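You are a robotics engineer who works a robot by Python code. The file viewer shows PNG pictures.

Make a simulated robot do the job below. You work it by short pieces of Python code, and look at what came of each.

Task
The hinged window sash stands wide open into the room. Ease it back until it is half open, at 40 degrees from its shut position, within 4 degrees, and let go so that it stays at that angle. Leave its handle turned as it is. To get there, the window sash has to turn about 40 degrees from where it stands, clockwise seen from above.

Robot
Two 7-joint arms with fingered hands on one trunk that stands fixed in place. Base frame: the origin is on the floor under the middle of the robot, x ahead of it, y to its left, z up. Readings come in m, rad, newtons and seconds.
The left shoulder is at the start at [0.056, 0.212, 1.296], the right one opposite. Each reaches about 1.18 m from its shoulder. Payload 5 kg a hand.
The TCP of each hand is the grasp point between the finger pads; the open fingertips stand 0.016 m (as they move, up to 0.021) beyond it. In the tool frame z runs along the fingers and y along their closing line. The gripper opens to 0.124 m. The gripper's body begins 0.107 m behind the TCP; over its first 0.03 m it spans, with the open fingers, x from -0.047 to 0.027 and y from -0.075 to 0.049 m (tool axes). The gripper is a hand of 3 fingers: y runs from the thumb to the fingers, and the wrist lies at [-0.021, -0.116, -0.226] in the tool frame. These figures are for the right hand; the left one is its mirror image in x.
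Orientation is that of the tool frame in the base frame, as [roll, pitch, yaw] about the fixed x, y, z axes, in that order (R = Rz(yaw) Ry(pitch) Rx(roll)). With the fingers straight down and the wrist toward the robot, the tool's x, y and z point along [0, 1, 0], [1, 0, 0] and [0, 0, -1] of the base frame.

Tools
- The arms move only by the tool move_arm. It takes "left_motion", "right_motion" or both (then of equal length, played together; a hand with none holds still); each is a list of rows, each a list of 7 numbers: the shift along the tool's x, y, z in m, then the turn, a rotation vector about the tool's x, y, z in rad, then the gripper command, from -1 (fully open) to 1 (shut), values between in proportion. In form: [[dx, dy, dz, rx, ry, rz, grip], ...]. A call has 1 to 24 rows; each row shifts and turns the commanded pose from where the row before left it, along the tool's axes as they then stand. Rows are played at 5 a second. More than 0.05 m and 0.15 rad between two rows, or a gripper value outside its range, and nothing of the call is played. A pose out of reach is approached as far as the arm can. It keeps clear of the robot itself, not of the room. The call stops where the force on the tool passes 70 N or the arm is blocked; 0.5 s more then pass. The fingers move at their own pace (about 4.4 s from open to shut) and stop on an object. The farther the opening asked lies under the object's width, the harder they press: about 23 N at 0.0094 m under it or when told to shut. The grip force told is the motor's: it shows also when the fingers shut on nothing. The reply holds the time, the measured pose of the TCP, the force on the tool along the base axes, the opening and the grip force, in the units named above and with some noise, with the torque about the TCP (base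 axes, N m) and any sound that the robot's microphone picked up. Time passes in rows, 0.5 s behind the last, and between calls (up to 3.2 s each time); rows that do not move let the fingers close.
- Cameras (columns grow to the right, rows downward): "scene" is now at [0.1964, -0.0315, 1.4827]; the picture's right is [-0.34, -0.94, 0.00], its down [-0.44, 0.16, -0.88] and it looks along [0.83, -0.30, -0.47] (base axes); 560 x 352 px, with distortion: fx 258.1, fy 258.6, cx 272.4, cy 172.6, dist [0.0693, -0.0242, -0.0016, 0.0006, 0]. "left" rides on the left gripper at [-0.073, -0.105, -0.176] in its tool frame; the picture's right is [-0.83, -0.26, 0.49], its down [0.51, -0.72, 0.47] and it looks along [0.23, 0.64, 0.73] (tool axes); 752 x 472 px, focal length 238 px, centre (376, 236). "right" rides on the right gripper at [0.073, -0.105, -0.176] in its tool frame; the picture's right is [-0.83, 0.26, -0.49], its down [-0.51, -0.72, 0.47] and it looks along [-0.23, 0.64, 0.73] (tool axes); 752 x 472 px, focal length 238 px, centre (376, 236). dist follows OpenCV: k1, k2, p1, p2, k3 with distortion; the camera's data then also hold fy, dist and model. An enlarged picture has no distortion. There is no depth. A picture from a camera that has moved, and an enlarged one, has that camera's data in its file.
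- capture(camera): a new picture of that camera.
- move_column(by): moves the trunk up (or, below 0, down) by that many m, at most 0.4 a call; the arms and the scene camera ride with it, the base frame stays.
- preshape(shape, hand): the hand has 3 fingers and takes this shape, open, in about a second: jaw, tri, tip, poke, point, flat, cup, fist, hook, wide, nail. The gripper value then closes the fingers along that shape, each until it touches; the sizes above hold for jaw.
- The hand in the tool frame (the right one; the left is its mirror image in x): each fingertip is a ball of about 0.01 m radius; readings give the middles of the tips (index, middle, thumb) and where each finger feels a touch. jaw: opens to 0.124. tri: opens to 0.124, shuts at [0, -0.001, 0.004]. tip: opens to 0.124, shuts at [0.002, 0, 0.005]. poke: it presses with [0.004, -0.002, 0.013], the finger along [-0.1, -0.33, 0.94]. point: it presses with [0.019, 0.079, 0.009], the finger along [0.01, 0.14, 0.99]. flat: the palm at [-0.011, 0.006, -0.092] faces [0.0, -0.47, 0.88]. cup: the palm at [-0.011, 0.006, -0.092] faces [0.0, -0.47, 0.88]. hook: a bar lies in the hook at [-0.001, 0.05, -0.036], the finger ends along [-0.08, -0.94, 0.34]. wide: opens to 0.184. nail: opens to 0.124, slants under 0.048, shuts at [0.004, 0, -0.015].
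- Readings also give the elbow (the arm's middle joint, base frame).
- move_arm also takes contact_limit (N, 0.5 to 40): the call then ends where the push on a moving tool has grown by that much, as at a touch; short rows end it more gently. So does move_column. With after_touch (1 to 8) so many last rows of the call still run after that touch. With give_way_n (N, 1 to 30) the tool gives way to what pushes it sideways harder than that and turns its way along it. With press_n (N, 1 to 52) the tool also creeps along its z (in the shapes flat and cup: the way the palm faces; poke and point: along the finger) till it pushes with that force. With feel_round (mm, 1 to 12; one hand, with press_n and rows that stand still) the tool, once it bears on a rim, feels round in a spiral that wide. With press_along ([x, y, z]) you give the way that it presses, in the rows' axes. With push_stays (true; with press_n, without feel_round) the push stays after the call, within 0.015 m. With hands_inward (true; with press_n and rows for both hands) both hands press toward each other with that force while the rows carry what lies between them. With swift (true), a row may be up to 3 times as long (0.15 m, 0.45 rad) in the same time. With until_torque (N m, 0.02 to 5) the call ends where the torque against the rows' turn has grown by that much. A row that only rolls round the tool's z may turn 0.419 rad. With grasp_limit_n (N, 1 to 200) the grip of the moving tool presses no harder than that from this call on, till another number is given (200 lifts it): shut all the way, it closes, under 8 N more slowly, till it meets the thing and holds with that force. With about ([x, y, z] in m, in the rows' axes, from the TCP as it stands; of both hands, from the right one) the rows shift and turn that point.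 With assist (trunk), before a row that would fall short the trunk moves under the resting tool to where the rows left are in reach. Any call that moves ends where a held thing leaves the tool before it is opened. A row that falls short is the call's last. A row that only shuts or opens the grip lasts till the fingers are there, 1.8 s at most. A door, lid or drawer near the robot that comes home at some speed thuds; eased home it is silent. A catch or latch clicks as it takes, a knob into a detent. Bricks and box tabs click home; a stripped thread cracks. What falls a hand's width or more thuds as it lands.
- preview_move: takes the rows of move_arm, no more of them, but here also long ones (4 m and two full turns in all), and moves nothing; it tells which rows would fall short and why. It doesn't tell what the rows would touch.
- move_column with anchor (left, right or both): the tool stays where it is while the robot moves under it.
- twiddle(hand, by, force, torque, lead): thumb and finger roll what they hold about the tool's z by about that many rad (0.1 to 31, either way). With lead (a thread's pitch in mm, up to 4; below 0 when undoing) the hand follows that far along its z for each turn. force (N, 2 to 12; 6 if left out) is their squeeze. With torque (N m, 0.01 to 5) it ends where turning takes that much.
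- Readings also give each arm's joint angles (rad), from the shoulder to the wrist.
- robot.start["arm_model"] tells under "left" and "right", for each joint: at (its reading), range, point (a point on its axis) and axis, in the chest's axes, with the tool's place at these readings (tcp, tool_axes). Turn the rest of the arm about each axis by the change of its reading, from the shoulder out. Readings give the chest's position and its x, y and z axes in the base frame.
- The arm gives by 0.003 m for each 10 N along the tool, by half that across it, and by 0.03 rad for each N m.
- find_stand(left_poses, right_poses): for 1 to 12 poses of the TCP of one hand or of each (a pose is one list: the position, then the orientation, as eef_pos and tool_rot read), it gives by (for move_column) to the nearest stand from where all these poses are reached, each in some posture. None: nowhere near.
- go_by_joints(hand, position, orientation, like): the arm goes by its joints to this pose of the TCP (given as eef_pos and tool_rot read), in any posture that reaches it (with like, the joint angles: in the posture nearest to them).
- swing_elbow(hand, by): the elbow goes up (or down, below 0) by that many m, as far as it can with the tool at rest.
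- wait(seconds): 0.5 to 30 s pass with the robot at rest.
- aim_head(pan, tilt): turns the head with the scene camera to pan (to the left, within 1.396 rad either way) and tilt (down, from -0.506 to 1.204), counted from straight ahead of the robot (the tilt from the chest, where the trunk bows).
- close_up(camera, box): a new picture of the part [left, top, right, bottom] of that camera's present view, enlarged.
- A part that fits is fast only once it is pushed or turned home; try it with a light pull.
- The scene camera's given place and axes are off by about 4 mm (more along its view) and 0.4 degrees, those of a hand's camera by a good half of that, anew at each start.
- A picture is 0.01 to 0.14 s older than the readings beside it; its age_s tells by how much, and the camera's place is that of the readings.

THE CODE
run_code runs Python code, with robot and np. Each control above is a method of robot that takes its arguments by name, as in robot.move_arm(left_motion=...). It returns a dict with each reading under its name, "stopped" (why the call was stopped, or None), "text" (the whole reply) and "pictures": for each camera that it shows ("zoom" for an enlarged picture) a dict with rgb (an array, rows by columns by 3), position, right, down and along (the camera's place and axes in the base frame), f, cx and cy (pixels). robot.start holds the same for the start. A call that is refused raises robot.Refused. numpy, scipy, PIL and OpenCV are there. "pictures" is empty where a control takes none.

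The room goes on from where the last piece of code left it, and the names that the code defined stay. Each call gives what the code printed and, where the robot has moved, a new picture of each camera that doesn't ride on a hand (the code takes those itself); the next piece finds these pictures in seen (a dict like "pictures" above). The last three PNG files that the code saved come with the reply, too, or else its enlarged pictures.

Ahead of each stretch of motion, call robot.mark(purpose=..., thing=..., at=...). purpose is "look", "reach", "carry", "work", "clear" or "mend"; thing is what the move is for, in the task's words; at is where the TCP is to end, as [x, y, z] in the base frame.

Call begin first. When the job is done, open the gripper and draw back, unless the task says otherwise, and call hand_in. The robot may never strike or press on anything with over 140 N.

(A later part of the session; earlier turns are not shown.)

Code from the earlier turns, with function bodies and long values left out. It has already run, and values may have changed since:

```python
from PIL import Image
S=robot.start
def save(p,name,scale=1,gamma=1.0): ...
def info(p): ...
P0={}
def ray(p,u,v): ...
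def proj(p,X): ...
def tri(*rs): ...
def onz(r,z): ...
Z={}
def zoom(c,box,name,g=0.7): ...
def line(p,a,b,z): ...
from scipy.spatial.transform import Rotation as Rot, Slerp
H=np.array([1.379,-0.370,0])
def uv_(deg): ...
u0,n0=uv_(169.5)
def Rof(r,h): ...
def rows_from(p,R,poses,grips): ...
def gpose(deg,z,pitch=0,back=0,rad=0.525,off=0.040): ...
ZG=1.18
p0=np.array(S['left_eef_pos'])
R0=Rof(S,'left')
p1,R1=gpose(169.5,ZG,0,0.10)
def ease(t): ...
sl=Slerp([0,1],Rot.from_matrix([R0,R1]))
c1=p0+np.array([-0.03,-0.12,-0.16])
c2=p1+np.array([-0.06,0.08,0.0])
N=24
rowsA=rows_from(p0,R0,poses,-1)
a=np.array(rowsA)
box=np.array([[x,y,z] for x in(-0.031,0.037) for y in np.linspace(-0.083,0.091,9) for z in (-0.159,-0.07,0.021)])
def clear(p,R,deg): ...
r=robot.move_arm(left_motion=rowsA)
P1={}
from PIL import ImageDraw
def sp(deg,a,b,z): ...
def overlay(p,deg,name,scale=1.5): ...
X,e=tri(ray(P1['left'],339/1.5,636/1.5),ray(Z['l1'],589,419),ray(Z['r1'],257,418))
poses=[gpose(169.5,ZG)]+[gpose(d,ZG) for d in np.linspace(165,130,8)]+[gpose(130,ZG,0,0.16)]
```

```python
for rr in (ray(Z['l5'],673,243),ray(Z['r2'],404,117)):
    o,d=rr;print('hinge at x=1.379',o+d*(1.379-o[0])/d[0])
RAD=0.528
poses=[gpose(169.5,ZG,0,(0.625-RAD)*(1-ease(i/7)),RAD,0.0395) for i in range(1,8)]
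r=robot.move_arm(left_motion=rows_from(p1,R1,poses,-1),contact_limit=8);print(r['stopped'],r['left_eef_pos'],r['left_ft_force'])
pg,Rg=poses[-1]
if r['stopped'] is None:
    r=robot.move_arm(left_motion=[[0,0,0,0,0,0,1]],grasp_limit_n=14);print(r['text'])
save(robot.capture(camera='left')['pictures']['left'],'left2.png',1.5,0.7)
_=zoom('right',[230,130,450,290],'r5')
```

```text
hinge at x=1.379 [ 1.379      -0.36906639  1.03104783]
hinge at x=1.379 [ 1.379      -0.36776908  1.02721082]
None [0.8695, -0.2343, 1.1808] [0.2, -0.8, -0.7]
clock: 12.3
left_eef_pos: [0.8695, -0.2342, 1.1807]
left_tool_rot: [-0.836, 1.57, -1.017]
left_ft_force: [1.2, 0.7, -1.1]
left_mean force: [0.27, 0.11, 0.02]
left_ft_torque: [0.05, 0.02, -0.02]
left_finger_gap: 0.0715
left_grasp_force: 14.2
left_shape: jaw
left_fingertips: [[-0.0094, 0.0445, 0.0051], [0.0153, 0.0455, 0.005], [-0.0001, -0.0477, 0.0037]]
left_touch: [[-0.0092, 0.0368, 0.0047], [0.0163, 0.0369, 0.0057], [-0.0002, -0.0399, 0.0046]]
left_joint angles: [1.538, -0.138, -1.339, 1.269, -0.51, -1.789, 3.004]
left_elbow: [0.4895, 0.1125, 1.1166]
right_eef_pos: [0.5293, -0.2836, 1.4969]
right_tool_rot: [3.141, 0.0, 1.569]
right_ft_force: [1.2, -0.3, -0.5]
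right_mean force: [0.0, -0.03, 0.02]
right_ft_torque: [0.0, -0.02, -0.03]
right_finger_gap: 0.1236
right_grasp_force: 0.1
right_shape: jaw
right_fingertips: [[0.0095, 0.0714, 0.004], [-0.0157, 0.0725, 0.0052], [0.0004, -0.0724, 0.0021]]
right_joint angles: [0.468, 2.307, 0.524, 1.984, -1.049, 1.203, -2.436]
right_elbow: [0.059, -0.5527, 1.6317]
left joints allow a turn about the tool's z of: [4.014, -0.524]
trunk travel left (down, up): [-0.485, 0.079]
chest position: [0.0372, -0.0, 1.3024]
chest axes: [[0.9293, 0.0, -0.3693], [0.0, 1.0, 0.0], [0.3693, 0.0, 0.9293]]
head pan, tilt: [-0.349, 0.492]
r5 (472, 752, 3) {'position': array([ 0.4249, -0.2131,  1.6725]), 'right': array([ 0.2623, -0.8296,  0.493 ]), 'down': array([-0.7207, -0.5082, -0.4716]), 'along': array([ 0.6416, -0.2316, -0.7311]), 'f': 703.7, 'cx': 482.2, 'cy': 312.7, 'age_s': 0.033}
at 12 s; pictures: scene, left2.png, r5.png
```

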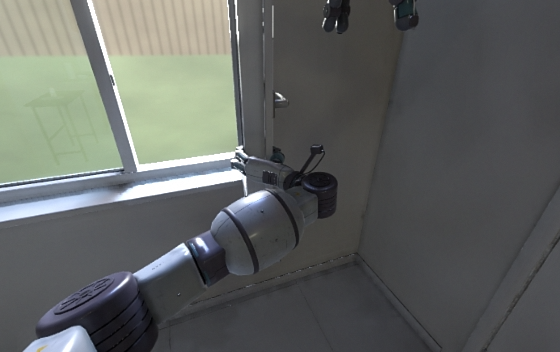

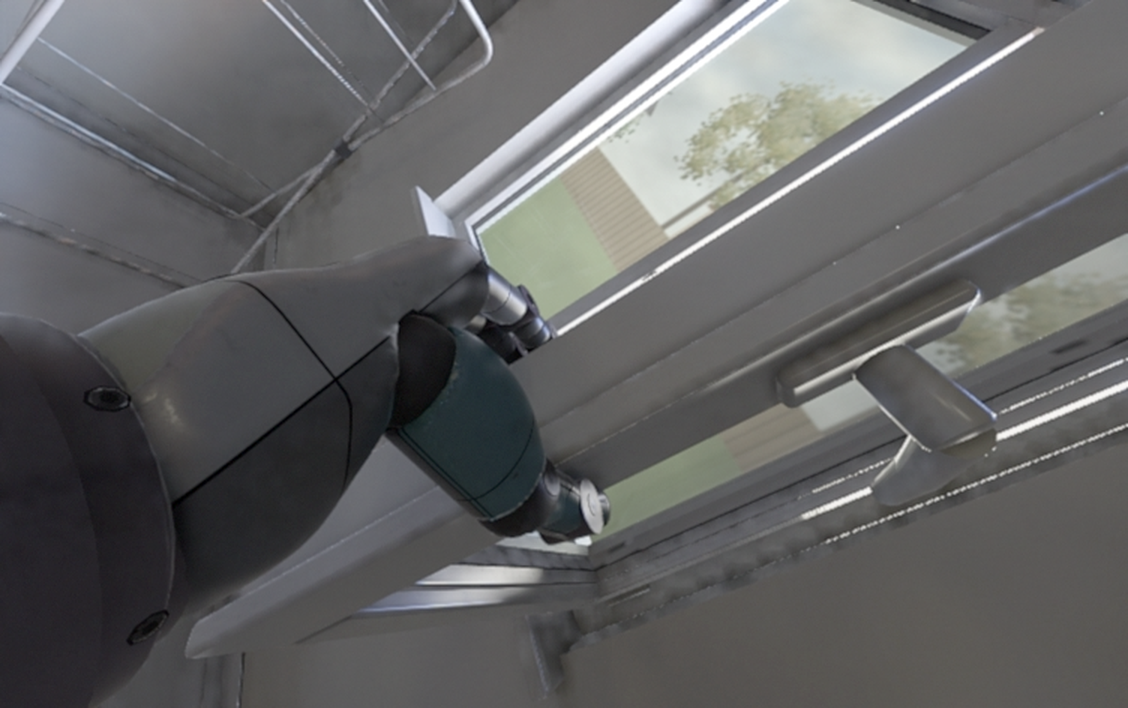

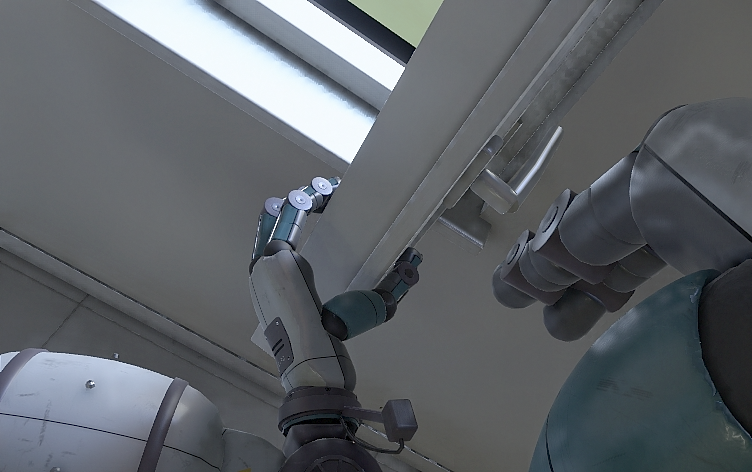

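```python
poses=[gpose(169.5-39.5*ease(i/24),ZG,0,0,RAD,0.0395) for i in range(1,25)]
rowsB=rows_from(pg,Rg,poses,1)
t=robot.preview_move(left_motion=rowsB)['text'];print(t)
if t.startswith('every row'):
    pe,Re=poses[-1]
    robot.mark(purpose='work',thing='window sash',at=[float(x) for x in pe])
    r=robot.move_arm(left_motion=rowsB);print(pe);print(r['text'])
    P2={c:robot.capture(camera=c)['pictures'][c] for c in ['scene','left','right']}
    overlay(P2['scene'],130,'ovs.png',2);overlay(P2['right'],130,'ovr.png');overlay(P2['left'],130,'ovl.png')
```

```text
every row is in reach
left fingertips at the last pose, as now bent (base frame): [[1.107, 0.085, 1.19], [1.108, 0.086, 1.165], [1.036, 0.027, 1.181]]
[1.0698669  0.05986158 1.18      ]
clock: 17.4
left_eef_pos: [1.0716, 0.0569, 1.1812]
left_tool_rot: [0.412, 1.568, -0.466]
left_ft_force: [3.6, -6.3, 1.2]
left_ft_torque: [0.04, 0.03, -0.18]
left_finger_gap: 0.0712
left_grasp_force: 14.0
left_shape: jaw
left_fingertips: [[-0.0091, 0.0436, 0.0061], [0.0163, 0.0437, 0.0051], [-0.0003, -0.0489, 0.0037]]
left_touch: [[-0.0087, 0.0359, 0.0051], [0.0162, 0.0369, 0.0051], [0.0008, -0.0407, 0.0045]]
left_joint angles: [1.4, 0.384, -0.843, 1.22, -0.086, -0.398, 2.525]
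left_elbow: [0.4572, 0.3649, 1.0772]
right_eef_pos: [0.5297, -0.2843, 1.497]
right_tool_rot: [3.141, 0.0, 1.569]
right_ft_force: [0.5, 0.0, 0.0]
right_ft_torque: [-0.01, -0.01, -0.01]
right_finger_gap: 0.1236
right_grasp_force: 0.1
right_shape: jaw
right_fingertips: [[0.0095, 0.0714, 0.004], [-0.0157, 0.0725, 0.0052], [0.0004, -0.0724, 0.0021]]
right_joint angles: [0.468, 2.307, 0.524, 1.984, -1.049, 1.203, -2.436]
right_elbow: [0.059, -0.5527, 1.6317]
left joints allow a turn about the tool's z of: [1.571, -2.269]
trunk travel left (down, up): [-0.485, 0.079]
chest position: [0.0377, -0.0009, 1.3029]
chest axes: [[0.9291, 0.0002, -0.3699], [0.0, 1.0, 0.0006], [0.3699, -0.0006, 0.9291]]
head pan, tilt: [-0.349, 0.492]
at 17 s; pictures: scene, ovs.png, ovr.png, ovl.png
```

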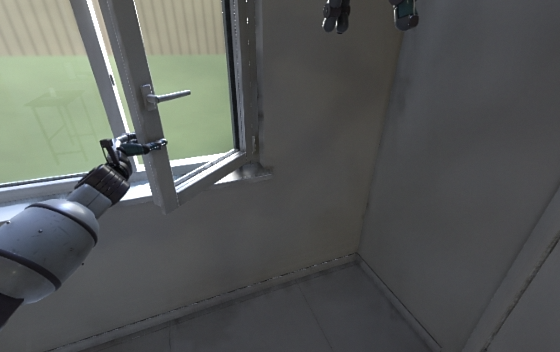

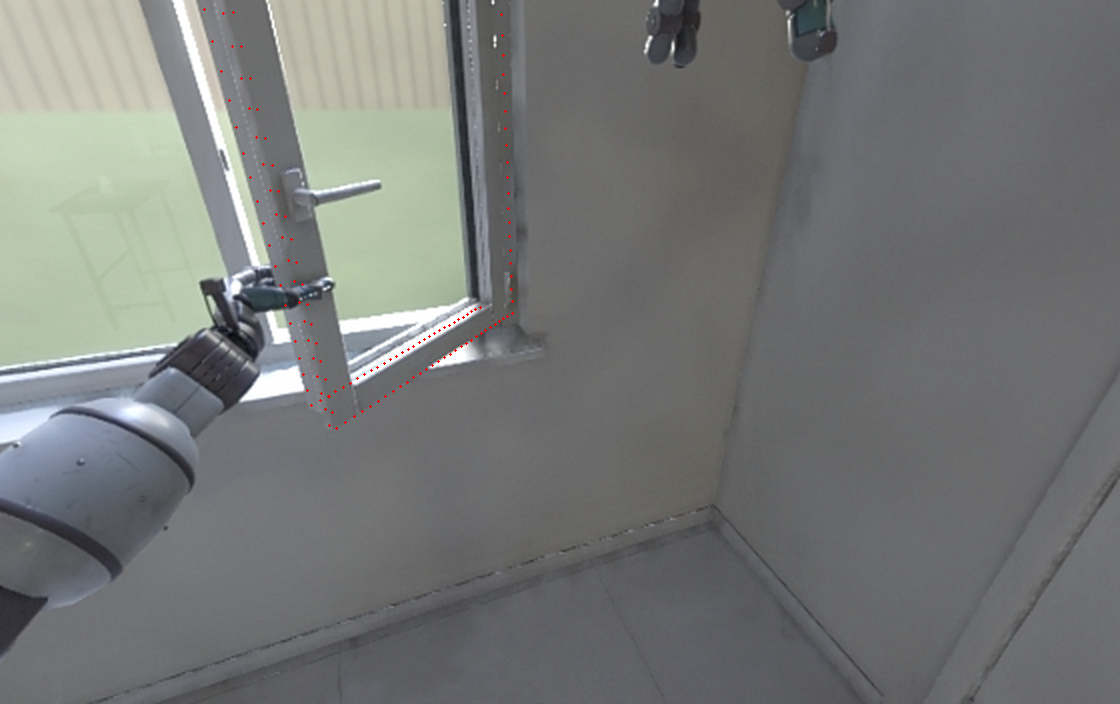

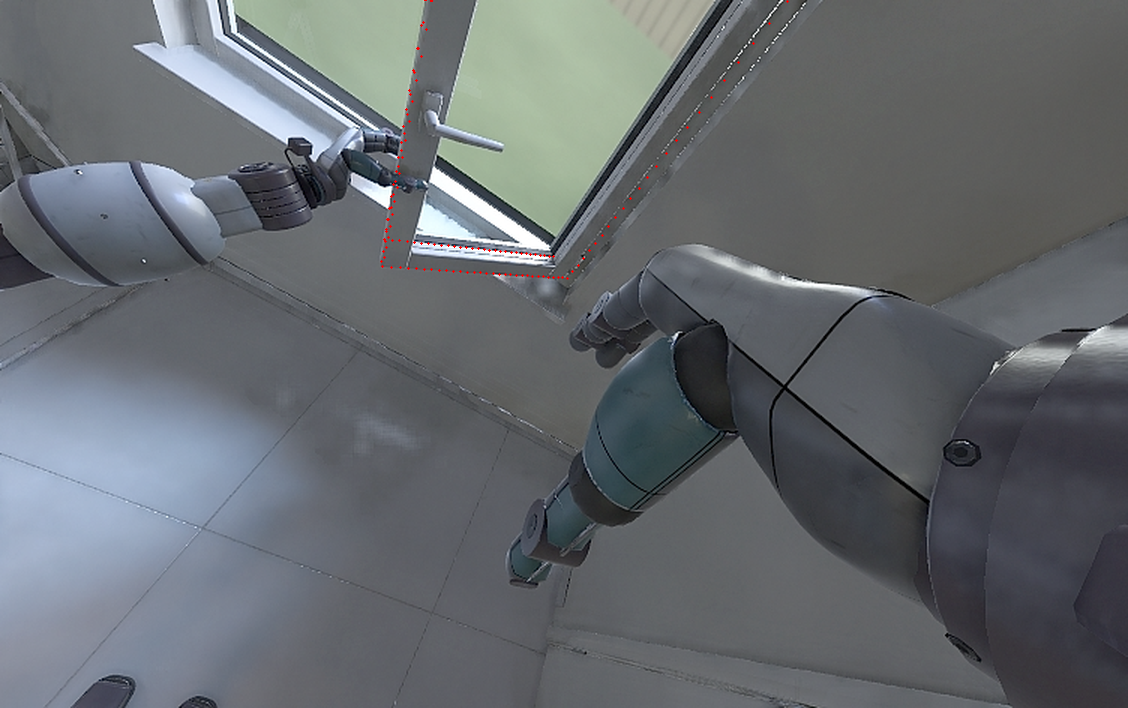

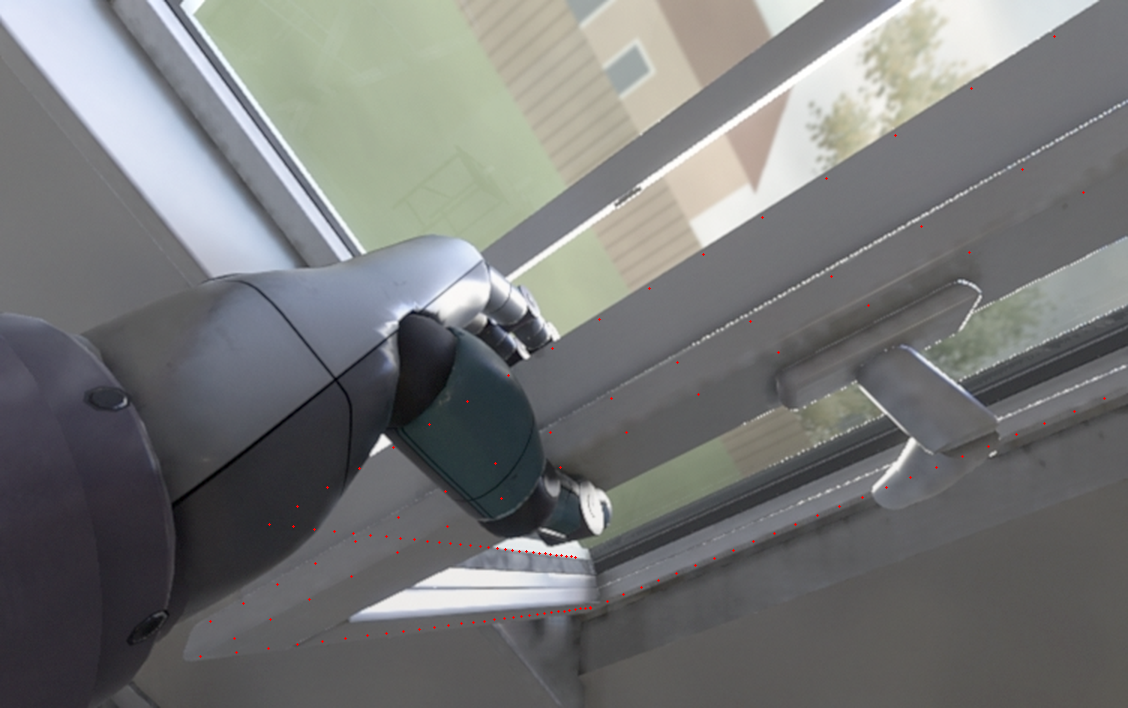

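```python
_=zoom('right',[240,130,400,220],'r6')
_=zoom('scene',[145,135,280,220],'s6')
```

```text
r6 (472, 752, 3) {'position': array([ 0.4252, -0.2137,  1.673 ]), 'right': array([ 0.2628, -0.8312,  0.49  ]), 'down': array([-0.7218, -0.5064, -0.4719]), 'along': array([ 0.6404, -0.2296, -0.733 ]), 'f': 1121.1, 'cx': 639.2, 'cy': 522.7, 'age_s': 0.046}
s6 (350, 560, 3) {'position': array([ 0.1973, -0.0323,  1.4826]), 'right': array([-3.413e-01, -9.400e-01, -3.000e-04]), 'down': array([-0.4444,  0.1617, -0.8811]), 'along': array([ 0.8283, -0.3006, -0.4729]), 'f': 1067.2, 'cx': 523.9, 'cy': 154.6, 'age_s': 0.023}
at 17 s; pictures: r6.png, s6.png
```

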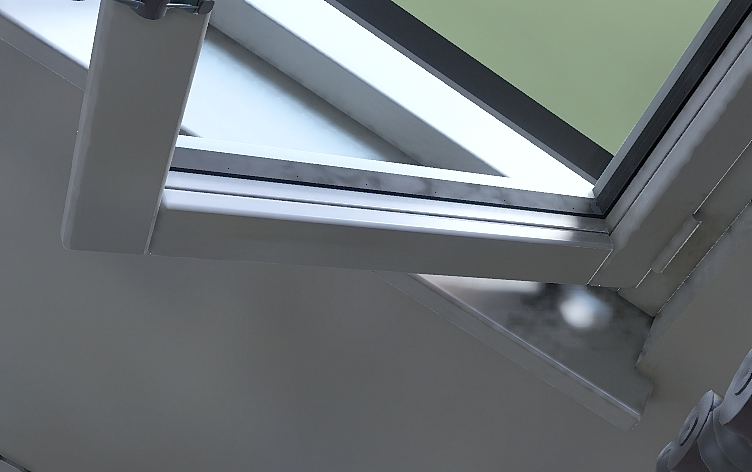

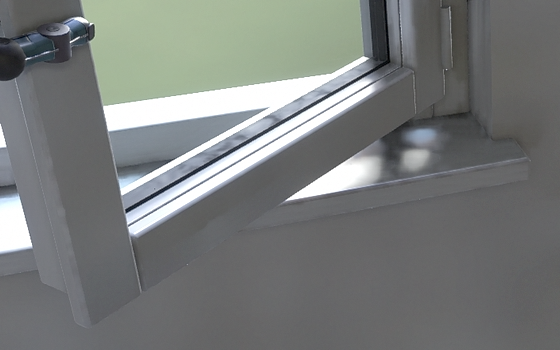

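```python
def ang(p,a,b,z=0.92):
    X=onz(ray(p,*a),z);Y=onz(ray(p,*b),z);return float(np.degrees(np.arctan2(Y[1]-X[1],Y[0]-X[0])))
m=[ang(Z['r6'],(588,285),(148,253))-90.2,ang(Z['r6'],(600,217),(170,169))-90.2,ang(Z['s6'],(414,117),(141,293))-90.9]
print(m)
if abs(np.mean(m)-40)<1.5:
    poses=[(pe,Re)]+[gpose(130,ZG,0,0.20*ease(i/10),RAD,0.0395) for i in range(1,11)]
    rowsC=rows_from(pe,Re,poses,-1);rowsC[0]=[0,0,0,0,0,0,-1]
    t=robot.preview_move(left_motion=rowsC)['text'];print(t)
    if t.startswith('every row'):
        robot.mark(purpose='clear',thing='window sash',at=[float(x) for x in poses[-1][0]])
        r=robot.move_arm(left_motion=rowsC);print(r['text'])
        _=zoom('right',[240,130,400,220],'r7');_=zoom('scene',[145,135,280,220],'s7')
        overlay(robot.capture(camera='right')['pictures']['right'],130,'ovr2.png')
```

```text
[38.92078667901565, 39.17987236477536, 38.394251352174564]
every row is in reach
left fingertips at the last pose, as now bent (base frame): [[0.978, 0.238, 1.19], [0.978, 0.238, 1.165], [0.907, 0.179, 1.181]]
clock: 22.7
left_eef_pos: [0.9407, 0.2124, 1.1798]
left_tool_rot: [0.05, 1.568, -0.821]
left_ft_force: [-0.8, 0.2, 0.3]
left_ft_torque: [0.0, -0.02, 0.01]
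left_finger_gap: 0.1168
left_grasp_force: 0.1
left_shape: jaw
left_fingertips: [[-0.0093, 0.0718, 0.0043], [0.0162, 0.0712, 0.0044], [-0.0004, -0.0716, 0.0021]]
left_joint angles: [1.201, 0.785, -0.771, 1.663, 0.023, -0.449, 2.58]
left_elbow: [0.3382, 0.5312, 1.0765]
right_eef_pos: [0.5289, -0.2842, 1.4972]
right_tool_rot: [3.141, 0.0, 1.571]
right_ft_force: [0.0, 1.1, 0.2]
right_ft_torque: [0.03, -0.03, 0.01]
right_finger_gap: 0.1236
right_grasp_force: 0.1
right_shape: jaw
right_fingertips: [[0.0095, 0.0714, 0.004], [-0.0157, 0.0725, 0.0052], [0.0004, -0.0724, 0.0021]]
right_joint angles: [0.468, 2.307, 0.525, 1.983, -1.049, 1.203, -2.436]
right_elbow: [0.059, -0.5527, 1.6317]
left joints allow a turn about the tool's z of: [6.283, -2.967]
trunk travel left (down, up): [-0.485, 0.079]
chest position: [0.0367, -0.0004, 1.3031]
chest axes: [[0.9291, 0.0, -0.3698], [-0.0001, 1.0, 0.0], [0.3698, 0.0001, 0.9291]]
head pan, tilt: [-0.349, 0.492]
r7 (472, 752, 3) {'position': array([ 0.425 , -0.2131,  1.6724]), 'right': array([ 0.2613, -0.8301,  0.4926]), 'down': array([-0.7212, -0.5071, -0.4719]), 'along': array([ 0.6416, -0.232 , -0.7311]), 'f': 1121.1, 'cx': 639.2, 'cy': 522.7, 'age_s': 0.04}
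s7 (350, 560, 3) {'position': array([ 0.1966, -0.0315,  1.4824]), 'right': array([-0.3412, -0.94  ,  0.    ]), 'down': array([-0.4439,  0.1611, -0.8815]), 'along': array([ 0.8286, -0.3008, -0.4722]), 'f': 1067.2, 'cx': 523.9, 'cy': 154.6, 'age_s': 0.038}
at 23 s; pictures: scene, r7.png, s7.png, ovr2.png
```

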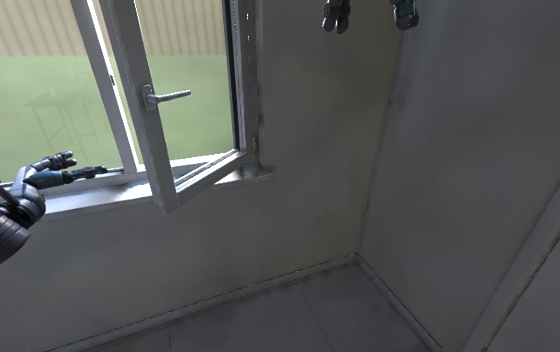

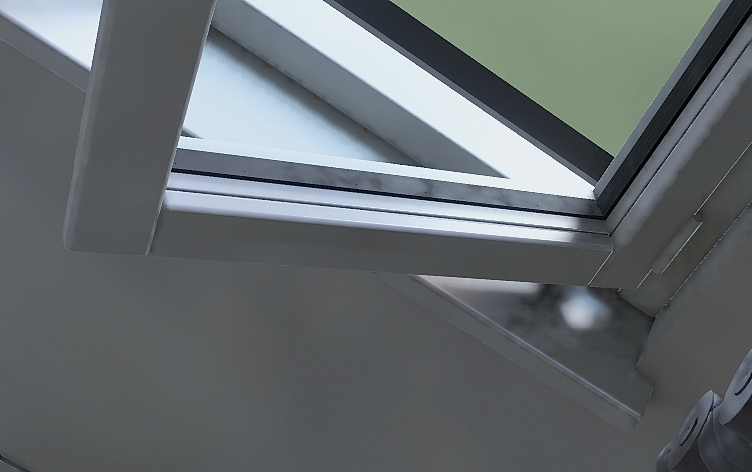

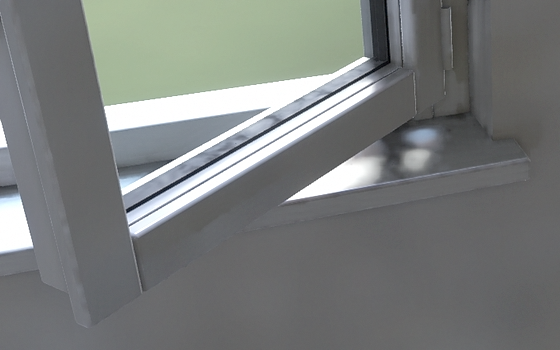

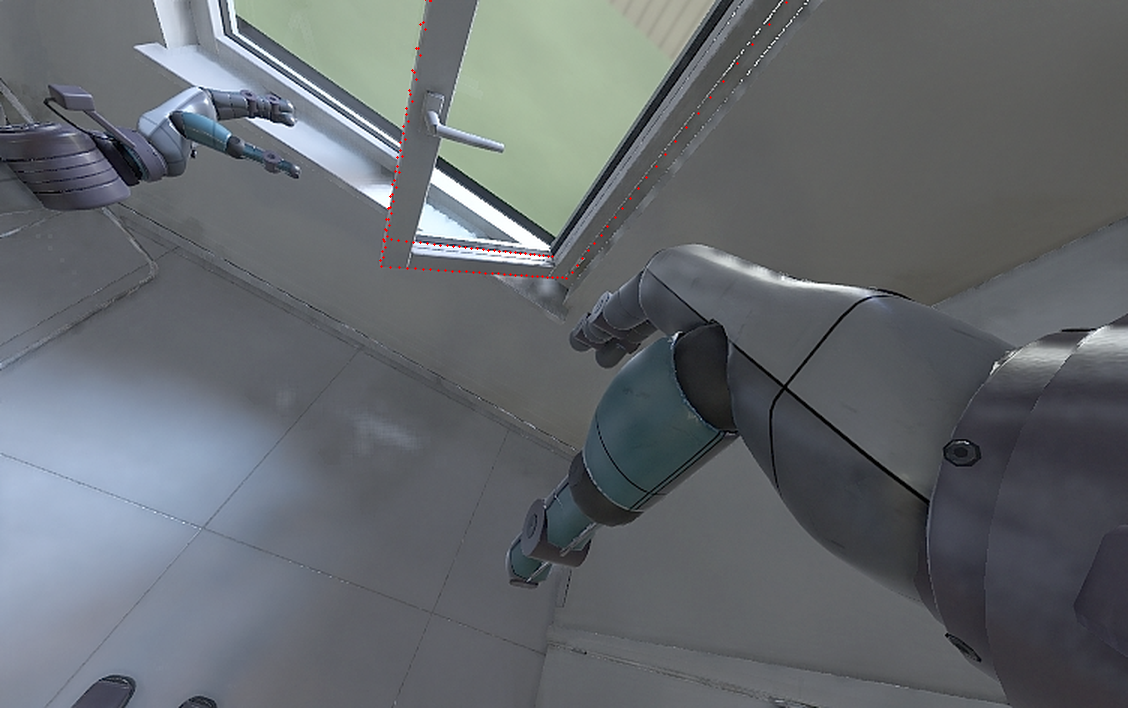

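Request:
hand_in()

```text
Handed in.
```

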